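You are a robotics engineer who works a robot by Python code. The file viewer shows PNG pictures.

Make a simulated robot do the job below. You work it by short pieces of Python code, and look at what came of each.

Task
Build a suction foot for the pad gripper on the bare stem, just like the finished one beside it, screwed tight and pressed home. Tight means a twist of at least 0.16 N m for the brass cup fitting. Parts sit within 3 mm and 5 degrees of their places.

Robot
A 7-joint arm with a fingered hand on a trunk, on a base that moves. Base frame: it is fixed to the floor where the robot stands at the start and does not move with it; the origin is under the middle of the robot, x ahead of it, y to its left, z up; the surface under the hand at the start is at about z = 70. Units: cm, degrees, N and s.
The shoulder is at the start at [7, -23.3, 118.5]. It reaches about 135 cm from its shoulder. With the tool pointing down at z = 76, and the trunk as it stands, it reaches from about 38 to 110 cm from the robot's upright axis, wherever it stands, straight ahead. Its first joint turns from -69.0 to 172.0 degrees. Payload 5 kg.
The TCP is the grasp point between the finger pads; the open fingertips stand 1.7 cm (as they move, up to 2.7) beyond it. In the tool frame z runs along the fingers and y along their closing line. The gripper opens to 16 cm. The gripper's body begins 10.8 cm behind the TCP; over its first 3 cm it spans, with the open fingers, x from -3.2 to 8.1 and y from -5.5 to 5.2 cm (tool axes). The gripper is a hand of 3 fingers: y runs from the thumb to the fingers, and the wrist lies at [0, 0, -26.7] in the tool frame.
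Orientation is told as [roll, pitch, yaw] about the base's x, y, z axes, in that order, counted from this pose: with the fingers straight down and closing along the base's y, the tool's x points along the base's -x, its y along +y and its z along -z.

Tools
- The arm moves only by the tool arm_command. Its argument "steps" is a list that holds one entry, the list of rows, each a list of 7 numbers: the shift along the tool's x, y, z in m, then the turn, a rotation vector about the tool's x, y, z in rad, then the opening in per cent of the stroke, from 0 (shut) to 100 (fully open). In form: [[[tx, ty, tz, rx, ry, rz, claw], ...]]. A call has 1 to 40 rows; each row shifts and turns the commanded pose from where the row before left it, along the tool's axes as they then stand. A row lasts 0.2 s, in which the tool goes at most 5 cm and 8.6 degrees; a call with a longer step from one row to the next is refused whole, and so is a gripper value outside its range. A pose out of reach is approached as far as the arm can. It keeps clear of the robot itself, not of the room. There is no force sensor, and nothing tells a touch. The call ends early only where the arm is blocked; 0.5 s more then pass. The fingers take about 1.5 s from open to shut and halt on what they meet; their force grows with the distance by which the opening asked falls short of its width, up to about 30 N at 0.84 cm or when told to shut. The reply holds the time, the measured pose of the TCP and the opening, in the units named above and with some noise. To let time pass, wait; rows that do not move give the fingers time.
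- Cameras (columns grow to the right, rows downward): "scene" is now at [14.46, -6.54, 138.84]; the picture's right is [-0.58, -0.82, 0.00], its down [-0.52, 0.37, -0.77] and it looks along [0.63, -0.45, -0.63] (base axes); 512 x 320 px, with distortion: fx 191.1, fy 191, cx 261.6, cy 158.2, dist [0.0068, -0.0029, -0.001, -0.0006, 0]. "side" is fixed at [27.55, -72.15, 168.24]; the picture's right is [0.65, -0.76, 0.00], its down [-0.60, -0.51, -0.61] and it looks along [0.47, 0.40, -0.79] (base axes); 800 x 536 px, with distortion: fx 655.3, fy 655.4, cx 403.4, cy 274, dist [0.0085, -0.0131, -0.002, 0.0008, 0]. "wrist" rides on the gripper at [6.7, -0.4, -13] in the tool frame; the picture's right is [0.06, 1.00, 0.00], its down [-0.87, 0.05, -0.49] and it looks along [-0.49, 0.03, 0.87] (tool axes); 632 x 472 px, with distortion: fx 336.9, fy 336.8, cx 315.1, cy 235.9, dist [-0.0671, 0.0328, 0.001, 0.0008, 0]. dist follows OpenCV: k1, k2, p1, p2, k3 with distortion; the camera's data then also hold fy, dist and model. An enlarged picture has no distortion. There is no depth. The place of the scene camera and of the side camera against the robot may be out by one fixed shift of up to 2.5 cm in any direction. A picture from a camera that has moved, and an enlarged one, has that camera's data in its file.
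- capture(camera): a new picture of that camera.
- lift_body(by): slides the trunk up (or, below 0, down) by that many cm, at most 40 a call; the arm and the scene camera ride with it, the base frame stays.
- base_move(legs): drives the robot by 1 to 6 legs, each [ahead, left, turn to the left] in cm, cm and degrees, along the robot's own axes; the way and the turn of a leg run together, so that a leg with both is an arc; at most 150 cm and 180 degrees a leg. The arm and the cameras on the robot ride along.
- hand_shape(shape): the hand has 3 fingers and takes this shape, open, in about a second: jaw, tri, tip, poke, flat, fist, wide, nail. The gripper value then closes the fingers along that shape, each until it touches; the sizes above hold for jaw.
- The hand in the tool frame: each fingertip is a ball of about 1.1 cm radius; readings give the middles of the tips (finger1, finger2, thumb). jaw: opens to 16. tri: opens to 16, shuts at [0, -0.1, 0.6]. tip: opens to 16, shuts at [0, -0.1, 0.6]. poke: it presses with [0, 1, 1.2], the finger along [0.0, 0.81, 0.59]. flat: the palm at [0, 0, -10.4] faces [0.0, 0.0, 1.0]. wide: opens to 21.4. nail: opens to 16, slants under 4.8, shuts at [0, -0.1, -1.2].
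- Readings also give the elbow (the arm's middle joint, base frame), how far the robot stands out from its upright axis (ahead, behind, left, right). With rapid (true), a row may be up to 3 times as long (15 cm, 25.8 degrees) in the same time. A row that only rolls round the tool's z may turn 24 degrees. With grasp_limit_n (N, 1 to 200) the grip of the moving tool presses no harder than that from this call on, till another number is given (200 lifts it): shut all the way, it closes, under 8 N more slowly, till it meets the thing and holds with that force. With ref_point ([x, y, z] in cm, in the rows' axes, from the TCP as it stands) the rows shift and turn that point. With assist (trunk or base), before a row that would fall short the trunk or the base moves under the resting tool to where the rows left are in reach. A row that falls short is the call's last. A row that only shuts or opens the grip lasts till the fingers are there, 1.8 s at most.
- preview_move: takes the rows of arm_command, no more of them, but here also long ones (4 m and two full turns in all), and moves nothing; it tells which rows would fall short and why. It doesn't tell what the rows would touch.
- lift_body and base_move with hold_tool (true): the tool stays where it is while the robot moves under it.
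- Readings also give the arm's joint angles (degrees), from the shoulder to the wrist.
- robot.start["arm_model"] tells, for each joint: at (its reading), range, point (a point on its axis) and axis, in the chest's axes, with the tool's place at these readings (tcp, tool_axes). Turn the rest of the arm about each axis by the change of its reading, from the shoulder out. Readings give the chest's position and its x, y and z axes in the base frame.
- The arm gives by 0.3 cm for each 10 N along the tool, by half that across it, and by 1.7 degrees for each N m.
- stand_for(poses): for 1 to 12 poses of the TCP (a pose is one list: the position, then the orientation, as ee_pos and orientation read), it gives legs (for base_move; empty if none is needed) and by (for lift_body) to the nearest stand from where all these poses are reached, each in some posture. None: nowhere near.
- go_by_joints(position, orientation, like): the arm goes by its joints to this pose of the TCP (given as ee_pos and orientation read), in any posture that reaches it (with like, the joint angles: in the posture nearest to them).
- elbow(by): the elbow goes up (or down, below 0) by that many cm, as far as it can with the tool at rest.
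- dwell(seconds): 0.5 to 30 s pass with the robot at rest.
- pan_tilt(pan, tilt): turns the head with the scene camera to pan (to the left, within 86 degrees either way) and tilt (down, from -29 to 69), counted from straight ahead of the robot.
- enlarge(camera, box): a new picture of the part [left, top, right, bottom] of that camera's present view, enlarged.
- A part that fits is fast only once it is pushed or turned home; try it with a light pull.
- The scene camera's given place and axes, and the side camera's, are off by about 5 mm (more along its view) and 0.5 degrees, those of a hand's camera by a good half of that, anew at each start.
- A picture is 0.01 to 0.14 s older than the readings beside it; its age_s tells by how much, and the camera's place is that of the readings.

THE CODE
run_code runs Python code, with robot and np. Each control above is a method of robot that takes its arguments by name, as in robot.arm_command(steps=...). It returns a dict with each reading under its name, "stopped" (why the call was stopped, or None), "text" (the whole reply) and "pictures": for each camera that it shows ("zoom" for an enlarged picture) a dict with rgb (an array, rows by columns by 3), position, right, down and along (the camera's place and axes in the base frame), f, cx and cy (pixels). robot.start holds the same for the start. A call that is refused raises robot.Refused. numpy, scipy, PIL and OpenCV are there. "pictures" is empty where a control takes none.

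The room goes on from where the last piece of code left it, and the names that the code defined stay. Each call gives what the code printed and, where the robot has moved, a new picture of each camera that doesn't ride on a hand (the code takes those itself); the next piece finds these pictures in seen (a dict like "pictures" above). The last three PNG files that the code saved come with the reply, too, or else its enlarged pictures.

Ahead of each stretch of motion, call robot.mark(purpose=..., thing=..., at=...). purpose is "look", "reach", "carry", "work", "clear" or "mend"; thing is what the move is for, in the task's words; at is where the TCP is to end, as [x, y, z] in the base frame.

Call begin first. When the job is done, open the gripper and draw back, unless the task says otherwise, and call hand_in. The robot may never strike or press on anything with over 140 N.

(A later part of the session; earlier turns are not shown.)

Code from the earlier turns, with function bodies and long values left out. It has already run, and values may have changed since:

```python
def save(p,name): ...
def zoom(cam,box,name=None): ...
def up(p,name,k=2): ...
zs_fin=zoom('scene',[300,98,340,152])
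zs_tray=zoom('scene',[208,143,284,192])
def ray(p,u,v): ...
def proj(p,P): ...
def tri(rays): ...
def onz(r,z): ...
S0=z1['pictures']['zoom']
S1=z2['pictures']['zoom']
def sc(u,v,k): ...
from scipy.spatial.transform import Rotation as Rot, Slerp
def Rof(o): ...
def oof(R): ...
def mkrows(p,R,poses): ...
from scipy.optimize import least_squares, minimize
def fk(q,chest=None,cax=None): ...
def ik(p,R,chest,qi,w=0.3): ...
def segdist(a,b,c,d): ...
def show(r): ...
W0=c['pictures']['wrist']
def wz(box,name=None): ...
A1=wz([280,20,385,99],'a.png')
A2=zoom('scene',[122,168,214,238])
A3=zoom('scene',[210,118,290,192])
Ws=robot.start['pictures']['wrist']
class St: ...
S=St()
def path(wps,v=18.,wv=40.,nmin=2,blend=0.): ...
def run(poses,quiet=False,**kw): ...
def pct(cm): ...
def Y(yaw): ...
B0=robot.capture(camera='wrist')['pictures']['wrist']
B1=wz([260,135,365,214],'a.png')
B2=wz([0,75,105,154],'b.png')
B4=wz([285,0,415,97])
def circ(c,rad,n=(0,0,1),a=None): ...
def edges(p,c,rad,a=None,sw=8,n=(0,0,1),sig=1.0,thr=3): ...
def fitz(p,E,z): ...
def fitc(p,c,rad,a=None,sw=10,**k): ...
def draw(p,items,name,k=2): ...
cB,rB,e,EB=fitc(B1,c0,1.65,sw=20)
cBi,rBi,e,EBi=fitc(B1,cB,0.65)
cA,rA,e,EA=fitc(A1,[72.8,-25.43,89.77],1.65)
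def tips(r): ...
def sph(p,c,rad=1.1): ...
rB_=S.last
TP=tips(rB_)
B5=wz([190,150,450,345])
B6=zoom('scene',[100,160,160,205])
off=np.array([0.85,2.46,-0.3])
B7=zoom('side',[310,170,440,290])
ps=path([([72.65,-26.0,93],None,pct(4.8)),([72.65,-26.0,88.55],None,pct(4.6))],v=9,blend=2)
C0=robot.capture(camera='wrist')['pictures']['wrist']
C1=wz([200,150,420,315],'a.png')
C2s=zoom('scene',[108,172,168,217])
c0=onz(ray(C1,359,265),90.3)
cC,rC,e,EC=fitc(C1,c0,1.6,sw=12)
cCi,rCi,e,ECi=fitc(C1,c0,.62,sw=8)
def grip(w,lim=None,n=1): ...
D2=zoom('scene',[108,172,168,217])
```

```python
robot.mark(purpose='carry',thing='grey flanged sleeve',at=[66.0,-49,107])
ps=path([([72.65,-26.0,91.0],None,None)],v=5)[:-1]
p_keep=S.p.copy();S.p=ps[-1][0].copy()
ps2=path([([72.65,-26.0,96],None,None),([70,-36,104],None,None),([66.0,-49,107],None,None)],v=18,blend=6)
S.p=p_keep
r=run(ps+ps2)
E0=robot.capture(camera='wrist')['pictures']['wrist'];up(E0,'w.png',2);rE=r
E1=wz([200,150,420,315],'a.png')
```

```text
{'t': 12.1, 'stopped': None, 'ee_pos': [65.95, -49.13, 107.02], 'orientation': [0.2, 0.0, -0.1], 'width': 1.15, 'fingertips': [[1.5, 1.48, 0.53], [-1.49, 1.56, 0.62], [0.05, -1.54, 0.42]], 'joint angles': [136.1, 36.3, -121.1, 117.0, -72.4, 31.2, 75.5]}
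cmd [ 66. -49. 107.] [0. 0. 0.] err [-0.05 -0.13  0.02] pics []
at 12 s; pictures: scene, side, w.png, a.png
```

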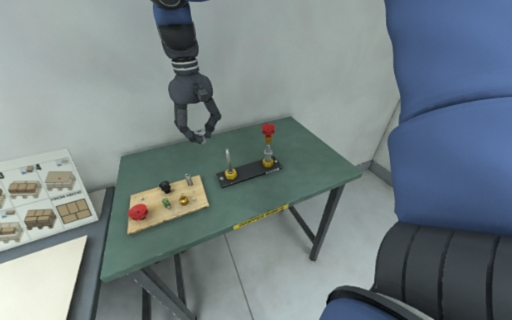

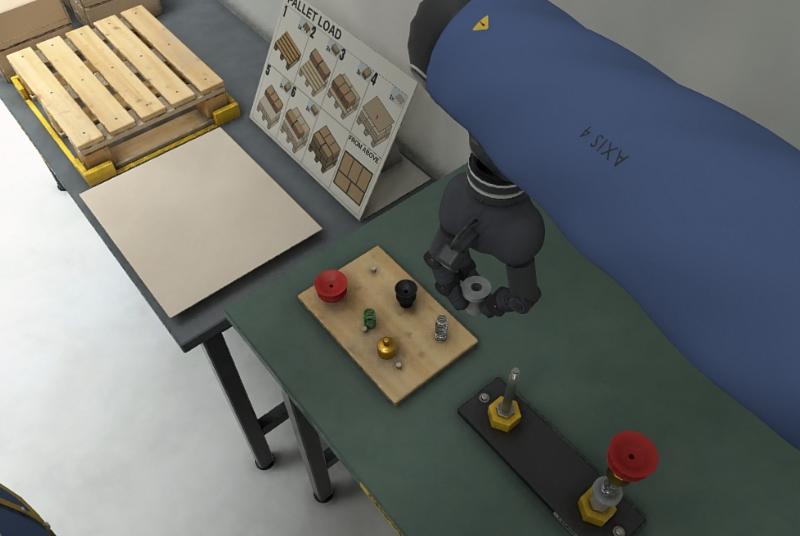

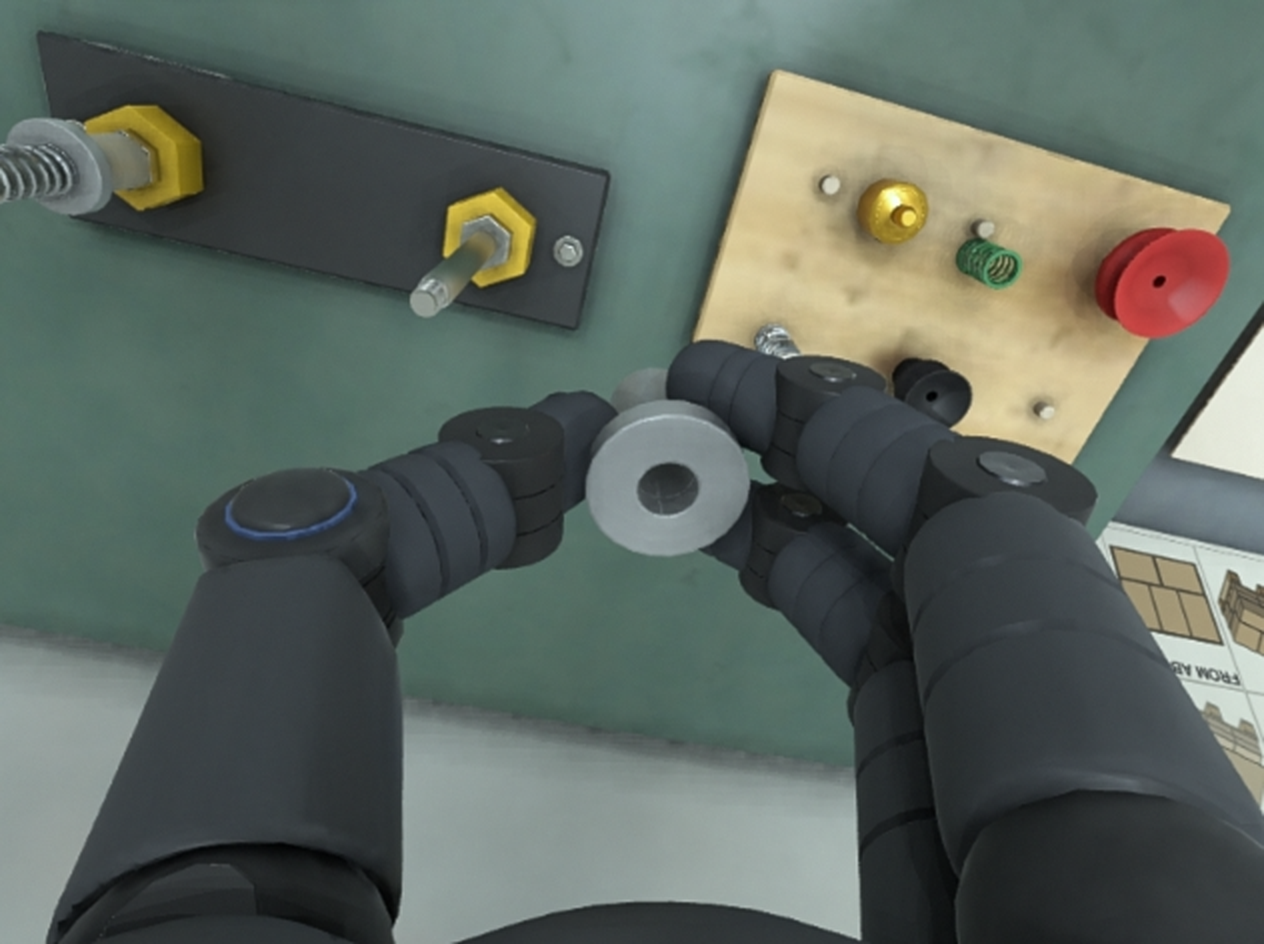

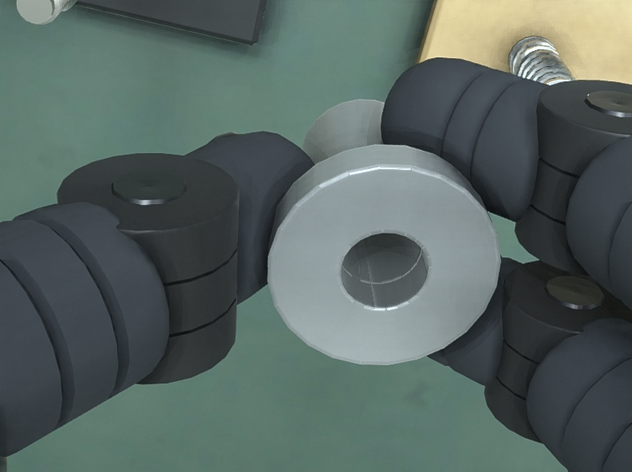

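```python
Ew_stem=wz([195,80,310,166],'a.png')
Ew_br=wz([400,70,520,160],'b.png')
Ew_red=wz([440,105,625,230],'c.png')
Es_hand=zoom('side',[425,255,555,345]);Es_stem=zoom('side',[455,355,555,440]);Es_tray=zoom('side',[290,230,490,410]);Es_fin=zoom('side',[550,410,700,536])
Ec_hand=zoom('scene',[170,112,250,192]);Ec_tray=zoom('scene',[122,168,214,238]);Ec_pl=zoom('scene',[210,118,290,192]);Ec_h2=zoom('scene',[175,115,225,150])
print(E0['position'],Ec_tray['position'],A2['position'],Ec_tray['along'],A2['along'])
```

```text
[ 59.43 -49.51 120.  ] [ 14.31 -36.81 138.78] [ 14.44 -36.47 138.84] [ 0.6297 -0.4487 -0.6341] [ 0.629  -0.4506 -0.6334]
at 12 s; pictures: a.png, b.png, c.png
```

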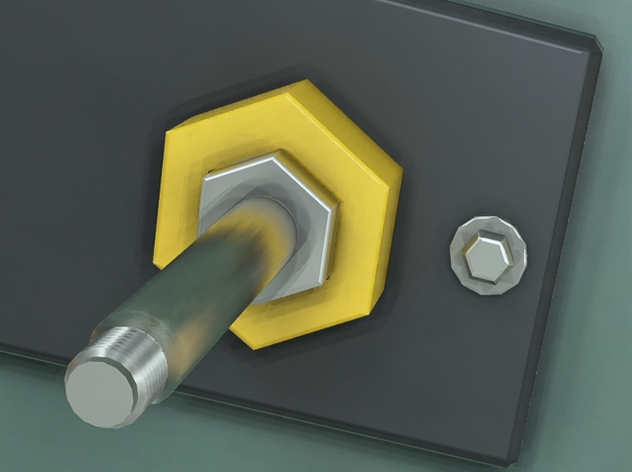

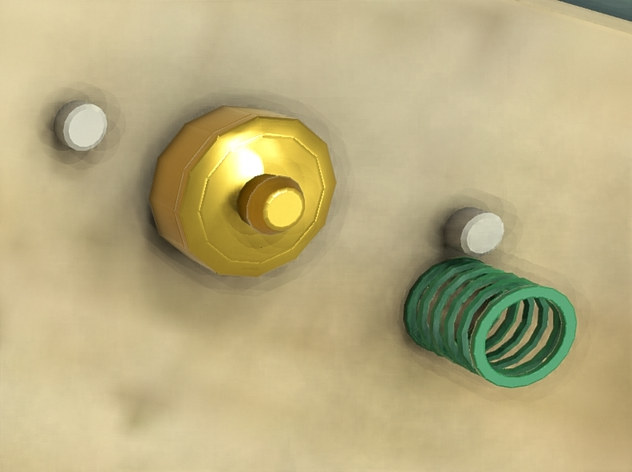

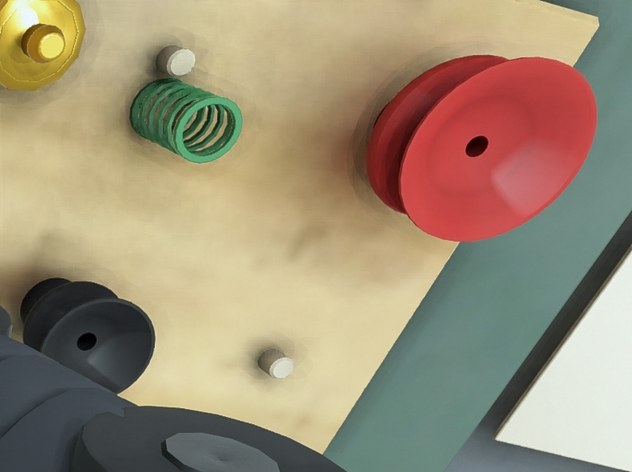

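```python
up(Es_hand,'a.png',2);up(Ec_h2,'b.png',3);up(Es_tray,'c.png',2)
```

```text
at 12 s; pictures: a.png, b.png, c.png
```

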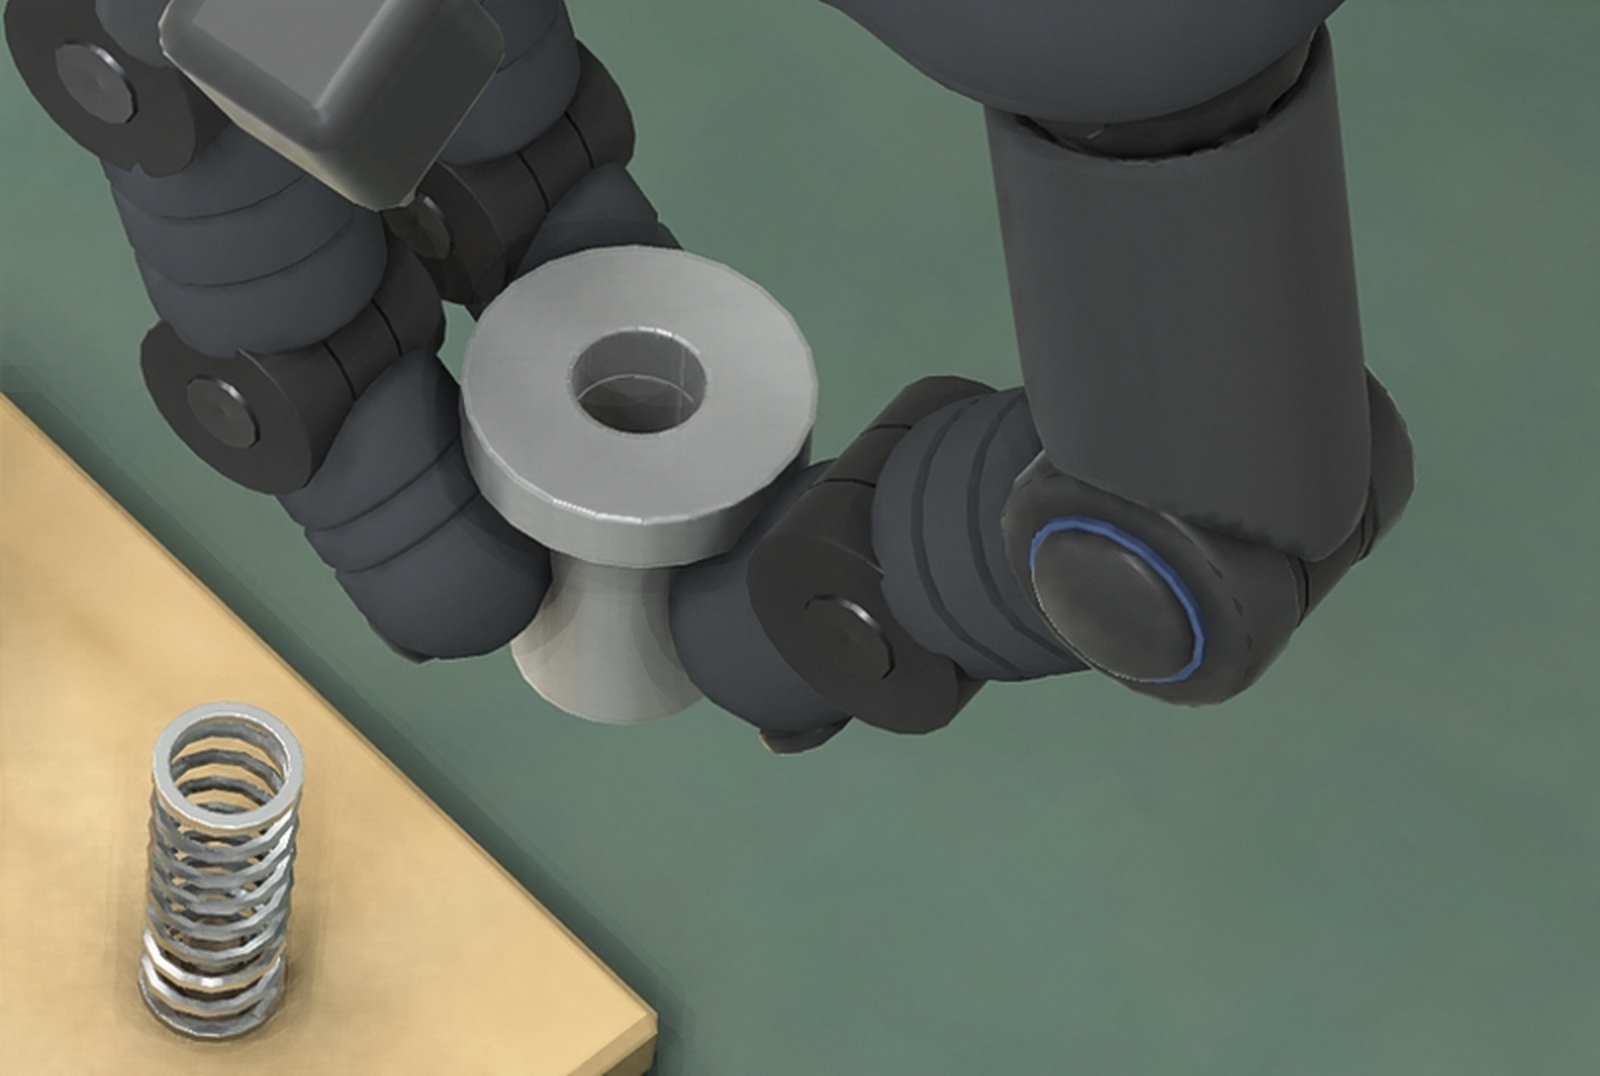

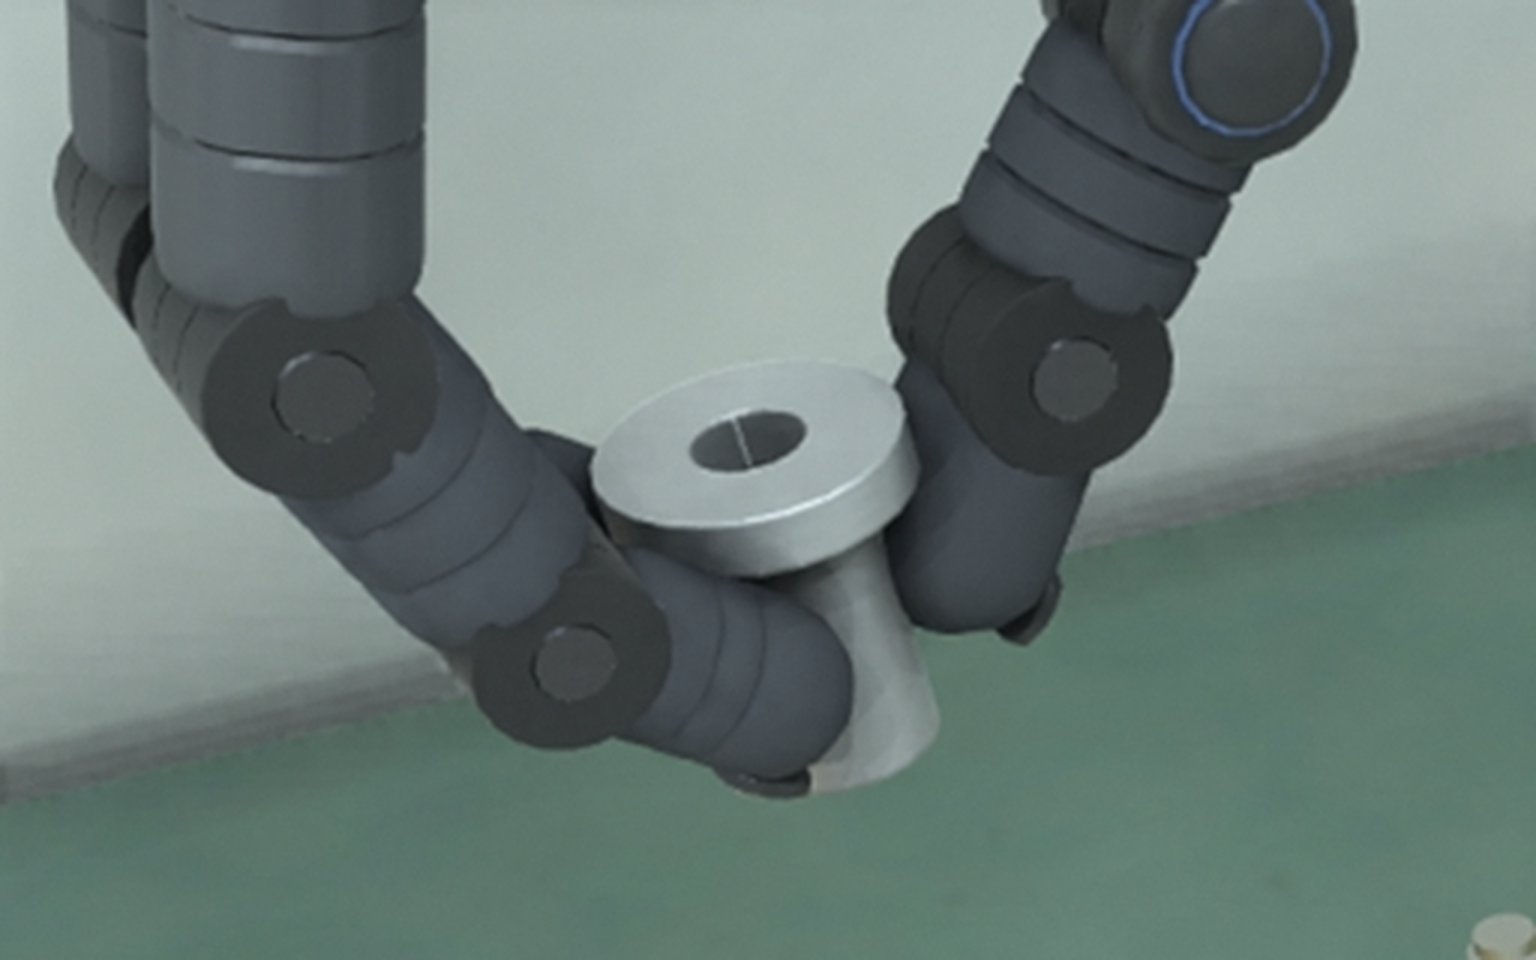

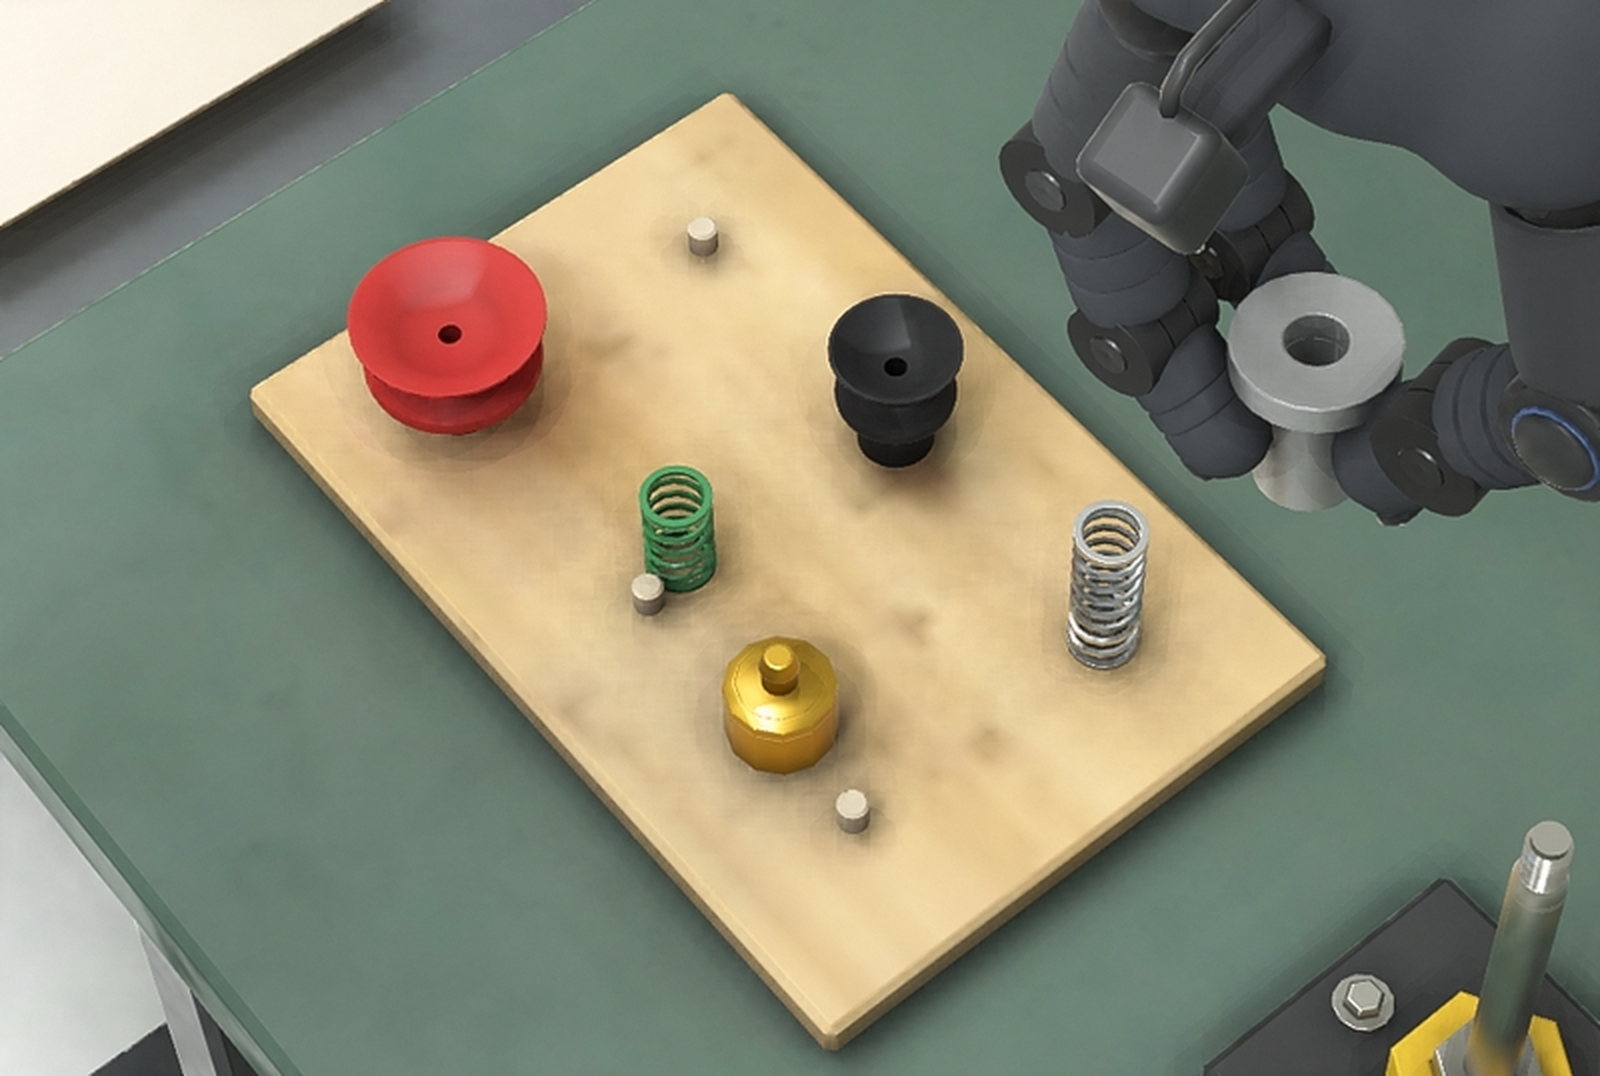

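```python
up(Ec_tray,'a.png',3);up(Ec_pl,'b.png',3);up(Es_stem,'c.png',2)
```

```text
at 12 s; pictures: a.png, b.png, c.png
```

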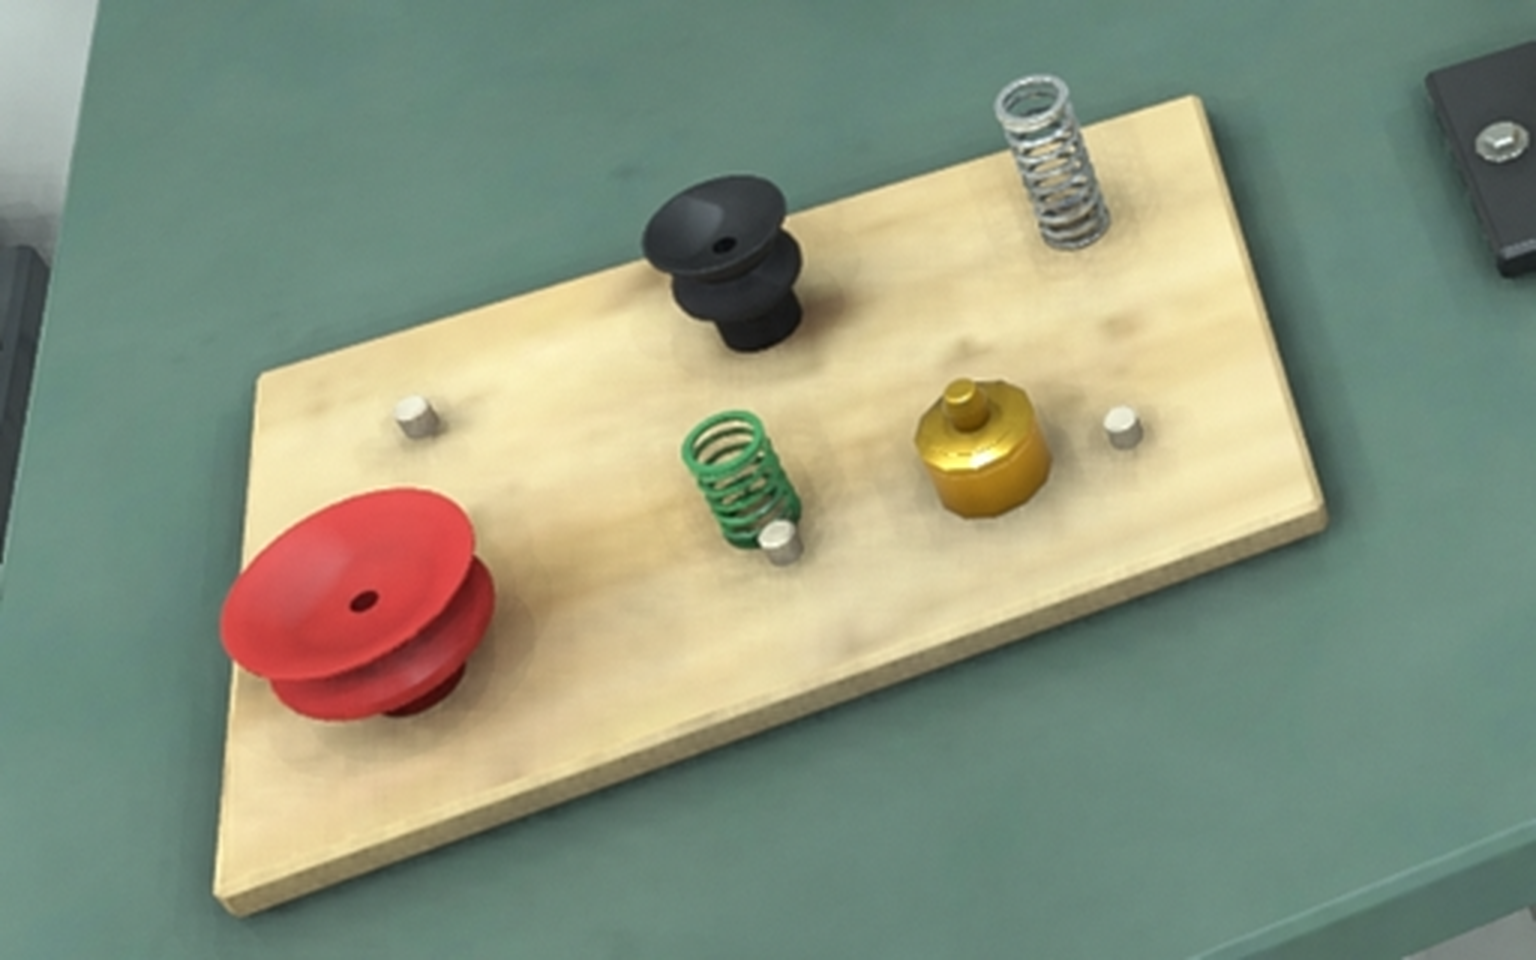

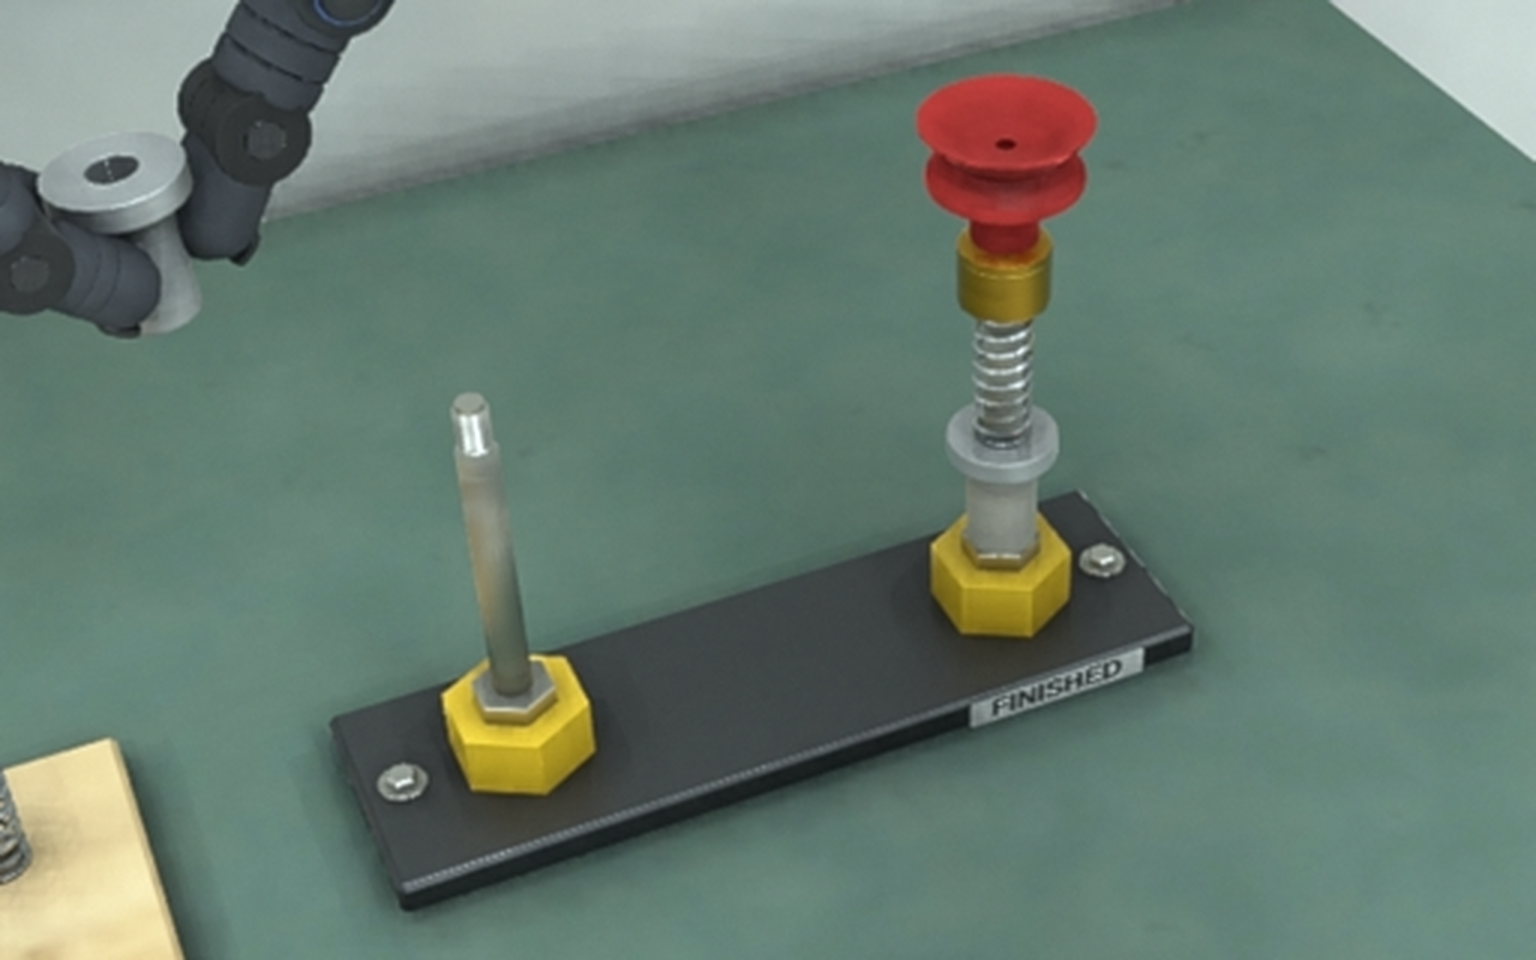

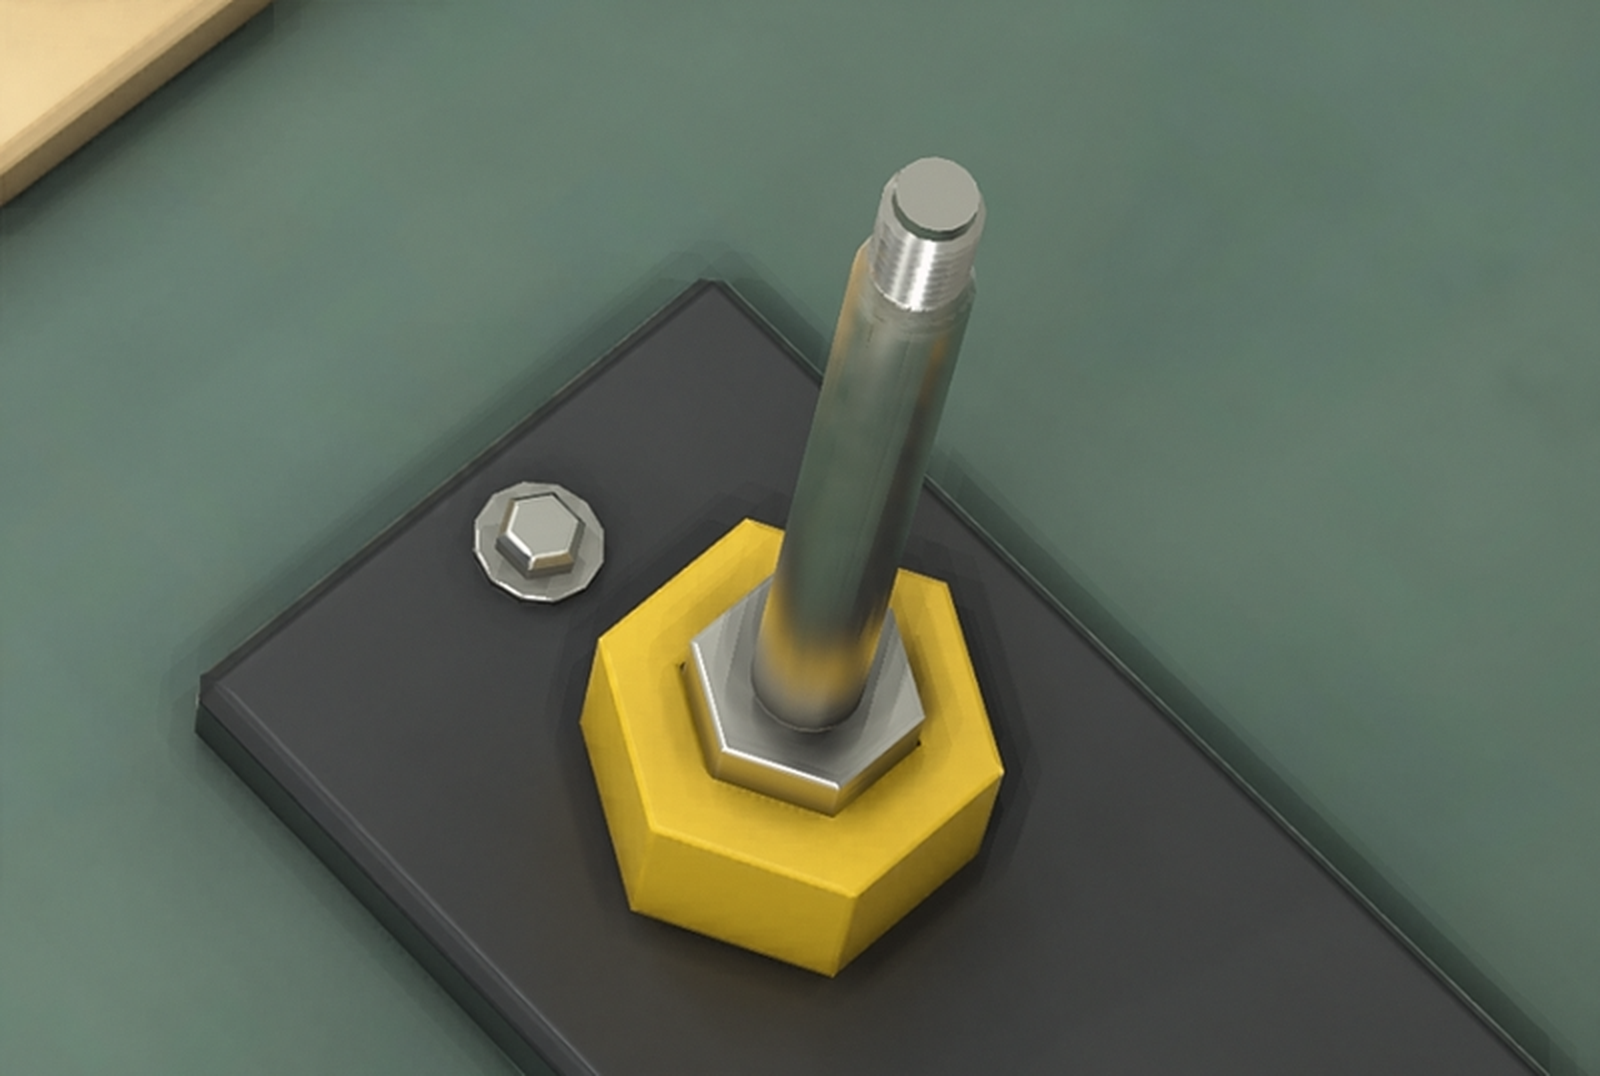

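```python
OBS=[];VIEWS={}
def addv(name,kind,p): VIEWS[name]=(kind,p)
def ob(view,p,k,d,sig=0.7):
    for n,(u,v) in d.items():
        u,v=sc(u,v,k);o,dd=ray(p,u,v);A=np.stack([p['right'],p['down'],p['along']]);c=np.linalg.solve(A.T,dd)
        OBS.append((view,n,c[:2]/c[2],sig/p['f']))
addv('side','side',Es_tray);addv('c0','scene',zs_tray);addv('cA','scene',A2);addv('cE','scene',Ec_tray)
addv('ws','wrist',Ws);addv('wA','wrist',W0);addv('wB','wrist',B0);addv('wC','wrist',C1);addv('wE','wrist',E0)
ob('side',Es_tray,2,dict(redhole=(449.5,334),blackhole=(895.5,367),green=(676,494.5),spring=(1111,532),brass=(779,657),peg1=(647,587),peg2=(852,804),peg3=(702,230)))
ob('side',S0,1,dict(sleeve0=(349,75.5)))
ob('side',Es_stem,2,dict(stem=(936,194),bolt1=(542,524),hexA=(652,827),hexB=(855,896),hexC=(1003,771),hexD=(599,638),hexE=(747,518),hexF=(947,582)),1)
ob('side',S1,1,dict(bolt2=(375,515),finhole=(427,198)),1)
ob('side',Es_hand,2,dict(slvE=(638,380),k1E=(221,411),k2E=(848,637),k3E=(95,82)),1)
ob('cE',Ec_tray,3,dict(redhole=(364,601),blackhole=(724,245),green=(723,442),spring=(1032,100),brass=(960,389),peg1=(777,533),peg2=(1120,418),peg3=(412,408)),.5)
ob('cE',Ec_pl,3,dict(stem=(469,403),bolt1=(402,776),bolt2=(1102,554),finhole=(1005,144),hexA=(468,743),hexB=(541,741),hexC=(592,697),hexD=(441,696),hexF=(565,654)),.6)
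ob('cE',Ec_h2,3,dict(slvE=(748,441),k1E=(575,663),k2E=(1075,379),k3E=(324,397)),.6)
ob('cA',A2,3,dict(sleeve0=(364,321),redhole=(372,600),blackhole=(731,245),spring=(1040,100),green=(731,442),brass=(967,390),peg1=(785,532),peg2=(1127,418)),.5)
ob('cA',A3,3,dict(stem=(477,405),bolt1=(408,777),bolt2=(1107,557),finhole=(1012,147)),.6)
ob('c0',zs_tray,2,dict(sleeve0=(197,198),redhole=(278,383),blackhole=(445,154),spring=(672,45),green=(507,280),brass=(681,248),peg1=(541,357),peg2=(779,284)),.6)
ob('c0',zs_fin,3,dict(stem=(283,464),bolt1=(113,933),bolt2=(855,713),finhole=(864,182)),.7)
ob('wE',Ew_stem,1,dict(stem=(100,395),bolt1=(487,259),hexA=(289,92),hexB=(166,131),hexD=(389,187),hexE=(369,315),hexF=(253,349)),1.2)
ob('wE',Ew_br,1,dict(brass=(284,209),peg1=(484,233),peg2=(85,127),green=(524,336)),1.2)
ob('wE',Ew_red,1,dict(redhole=(477,146),blackhole=(87,341),peg3=(281,367)),1)
ob('wE',E1,1,dict(slvE=(385,269),k2E=(149,186)),1)
ob('wE',E0,2,dict(k1E=(832,372),k3E=(1011,467)),.7)
ob('wB',B1,1,dict(sleeve0=proj(B1,cBi)[0]),1);ob('wB',B2,1,dict(spring=(148,249)),3);ob('wB',B4,1,dict(redhole=(307.5,144)),1);ob('wB',B0,2,dict(blackhole=(369,285),green=(402,44)),.6)
ob('wC',C1,1,dict(sleeve0=proj(C1,cCi)[0]),1)
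ob('wA',A1,1,dict(sleeve0=proj(A1,cA)[0]),1);ob('wA',W0,2,dict(spring=(340,36),blackhole=(512,79)),.6)
ob('ws',Ws,1,dict(sleeve0=(31.6,40.6)),.5)
def axes(p):
    A=np.stack([p['right'],p['down'],p['along']],1).astype(float);U,_,V=np.linalg.svd(A);return U@V
def campose(kind,p,m,n):
    A=axes(p);o=np.array(p['position'],float)
    if kind=='wrist': o=o+A@m[:3]
    else: o=o+m[:3]
    return o+n[:3],Rot.from_rotvec(np.radians(n[3:])).as_matrix()@A@Rot.from_rotvec(np.radians(m[3:])).as_matrix()
BA={}
def bundle(extra=None):
    names=sorted({o[1] for o in OBS});vs=list(VIEWS);kinds=['wrist','scene','side']
    X0=[]
    for n in names:
        if n in BA.get('P',{}): X0.append(BA['P'][n]);continue
        rs=[]
        for v,nn,c,s in OBS:
            if nn==n:
                k,p=VIEWS[v];o,A=campose(k,p,BA.get('M',{}).get(k,np.r_[(off if k!='wrist' else np.zeros(3)),0,0,0]),np.zeros(6));d=A@np.r_[c,1];rs.append((o,d/np.linalg.norm(d)))
        X0.append(tri(rs)[0])
    x0=np.r_[np.concatenate([BA.get('M',{}).get(k,np.r_[(off if k!='wrist' else np.zeros(3)),0,0,0]) for k in kinds]),np.concatenate([BA.get('N',{}).get(v,np.zeros(6)) for v in vs]),np.ravel(X0)]
    def un(x):
        M={k:x[6*i:6*i+6] for i,k in enumerate(kinds)};N={v:x[18+6*i:24+6*i] for i,v in enumerate(vs)}
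        P=dict(zip(names,x[18+6*len(vs):].reshape(-1,3)));return M,N,P
    def f(x):
        M,N,P=un(x);C={v:campose(VIEWS[v][0],VIEWS[v][1],M[VIEWS[v][0]],N[v]) for v in vs};res=[]
        for v,n,c,s in OBS:
            o,A=C[v];q=A.T@(P[n]-o);res+=list((q[:2]/q[2]-c)/s)
        res+=list(M['wrist']/[.2,.2,.2,.3,.3,.3])+list(M['scene']/[2,2,2,.5,.5,.5])+list(M['side']/[2,2,2,.5,.5,.5])+list((M['scene']-M['side'])[:3]/.8)
        for v in vs:
            s=[1e-3]*6 if v=='side' else ([.25,.25,.08,.1,.1,.2] if v in('c0','ws') else [.07]*3+[.08]*3)
            res+=list(N[v]/s)
        res+=[(P['peg1'][2]-P['peg2'][2])/.02,(P['peg3'][2]-P['peg2'][2])/.02,(P['bolt1'][2]-P['bolt2'][2])/.02]
        H=np.array([P['hex'+k] for k in 'ABCDEF']);res+=list((H[:,2]-H[:,2].mean())/.03)+list((H.mean(0)-P['stem'])[:2]/.03)
        if extra: res+=list(extra(M,N,P))
        return np.array(res)
    s=least_squares(f,x0,loss='soft_l1',f_scale=2)
    BA['M'],BA['N'],BA['P']=un(s.x);e=s.fun[:2*len(OBS)].reshape(-1,2)
    print('rms',np.sqrt((e**2).mean()).round(2),[(OBS[i][0],OBS[i][1],e[i].round(1)) for i in np.where(abs(e).max(1)>2.5)[0]])
def fix(p,kind,view=None):
    o,A=campose(kind,p,BA['M'][kind],BA['N'][view] if view else np.zeros(6))
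    q=dict(p);q.update(position=o,right=A[:,0],down=A[:,1],along=A[:,2]);return q
np.set_printoptions(precision=3,suppress=True,linewidth=160)
bundle()
for k in 'MNP':
    for a,b in BA[k].items(): print(a,b)
```

```text
rms 5.46 [('cE', 'hexA', array([38.7,  2.2])), ('cE', 'hexB', array([ 26.3, -20.2])), ('cE', 'hexC', array([-14.8, -20.8])), ('cE', 'hexD', array([12.6, 25.9])), ('cE', 'hexF', array([-39.8,   0.5]))]
wrist [-0.027  0.004 -0.011 -0.035 -0.057 -0.186]
scene [ 0.219  1.433 -0.991  0.348 -0.84   0.129]
side [-0.214  1.258 -0.23  -0.027 -0.039  0.291]
side [-0.  0.  0.  0.  0. -0.]
c0 [-0.014 -0.046 -0.023  0.01  -0.002  0.052]
cA [ 0.006 -0.009 -0.002  0.    -0.01  -0.006]
cE [-0.001  0.016  0.013 -0.001 -0.003  0.008]
ws [ 0.045 -0.039  0.003 -0.006 -0.005  0.014]
wA [ 0.037 -0.026  0.024 -0.029 -0.032 -0.014]
wB [-0.035  0.044  0.008  0.015  0.017  0.014]
wC [-0.001 -0.031 -0.003 -0.008  0.001 -0.005]
wE [-0.004  0.014 -0.031  0.017  0.013  0.011]
blackhole [ 71.502 -33.47   88.873]
bolt1 [ 66.228 -52.107  86.321]
bolt2 [ 62.153 -75.079  86.326]
brass [ 63.162 -36.911  89.01 ]
finhole [ 62.786 -71.492 102.512]
green [ 65.082 -31.881  88.811]
hexA [ 63.44  -55.354  87.83 ]
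hexB [ 64.172 -57.425  87.812]
hexC [ 66.31  -57.821  87.817]
hexD [ 64.841 -53.686  87.842]
hexE [ 67.014 -54.068  87.82 ]
hexF [ 67.745 -56.146  87.836]
k1E [ 63.813 -45.32  107.734]
k2E [ 65.162 -51.612 108.336]
k3E [ 63.727 -43.687 111.534]
peg1 [ 63.634 -32.094  86.691]
peg2 [ 62.27  -39.962  86.682]
peg3 [ 72.866 -25.636  86.681]
redhole [ 65.029 -24.216  88.853]
sleeve0 [ 72.9   -25.604  89.869]
slvE [ 66.416 -48.28  108.111]
spring [ 70.113 -41.35   90.638]
stem [ 65.592 -55.758  98.688]
at 12 s; pictures: none, as the robot has not moved
```

```python
OBS[:]=[o for o in OBS if not(o[0]=='cE' and o[1].startswith('hex'))]
ob('cE',Ec_pl,3,dict(hexD=(468,743),hexA=(541,741),hexB=(592,697),hexE=(441,696),hexC=(565,654)),.7)
bundle();print(BA['M']);print({k:BA['P'][k] for k in('stem','slvE','brass','spring','redhole','sleeve0')})
def cdist(p,E,c,rad,n):
    n=np.array(n,float);n/=np.linalg.norm(n);out=[]
    for e in E:
        o,d=ray(p,*e);X=o+d*((c-o)@n)/(d@n);v=X-c;rr=np.linalg.norm(v);v/=rr
        t=np.cross(n,v);m=np.cross(t,d);m/=np.linalg.norm(m)
        out.append((rr-rad)*abs(m@v))
    return np.array(out)
fw=fix(E1,'wrist','wE');fs=fix(Es_hand,'side');fc=fix(Ec_h2,'scene','cE')
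arcs=[(fw,[(305,140),(309,127),(318,115),(332,105),(350,100),(368,99),(382,102)]),
      (fs,[sc(*e,2) for e in [(513,660),(524,682),(545,702),(575,716),(612,723),(655,719),(690,705)]]),
      (fc,[sc(*e,3) for e in [(937,730),(922,752),(895,771),(860,785),(822,792)]])]
top=BA['P']['slvE']
def f(x):
    b=x[:3];n=top-b
    return np.concatenate([cdist(p,E,b,x[3],n) for p,E in arcs])
s=least_squares(f,[*(top-[0,0.2,4]),1.1]);print(s.x,abs(s.fun).max(),top-s.x[:3])
bot=s.x[:3];nn=(top-bot)/np.linalg.norm(top-bot);print('tilt deg',np.degrees(nn[:2]))
for p,nm,k in((fw,'a.png',2),(fs,'b.png',2),(fc,'c.png',3)):
    draw(p,[(circ(bot,s.x[3],nn),(255,0,0)),(circ(top,1.68,nn),(255,0,0)),(circ(top,.64,nn),(255,0,0)),(circ(top-nn*.7,1.68,nn),(255,255,0))],nm,k)
```

```text
rms 0.55 []
{'wrist': array([-0.026,  0.002, -0.011, -0.063, -0.07 , -0.198]), 'scene': array([ 0.36 ,  1.371, -0.914,  0.221, -0.836,  0.126]), 'side': array([-0.25 ,  1.238, -0.242,  0.001, -0.028,  0.252])}
{'stem': array([ 65.608, -55.768,  98.68 ]), 'slvE': array([ 66.433, -48.281, 108.099]), 'brass': array([ 63.178, -36.915,  89.01 ]), 'spring': array([ 70.128, -41.351,  90.63 ]), 'redhole': array([ 65.045, -24.224,  88.862]), 'sleeve0': array([ 72.911, -25.608,  89.868])}
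[ 66.36  -48.514 104.137   1.077] 0.02871631688331865 [0.072 0.232 3.962]
tilt deg [1.044 3.355]
at 12 s; pictures: a.png, b.png, c.png
```

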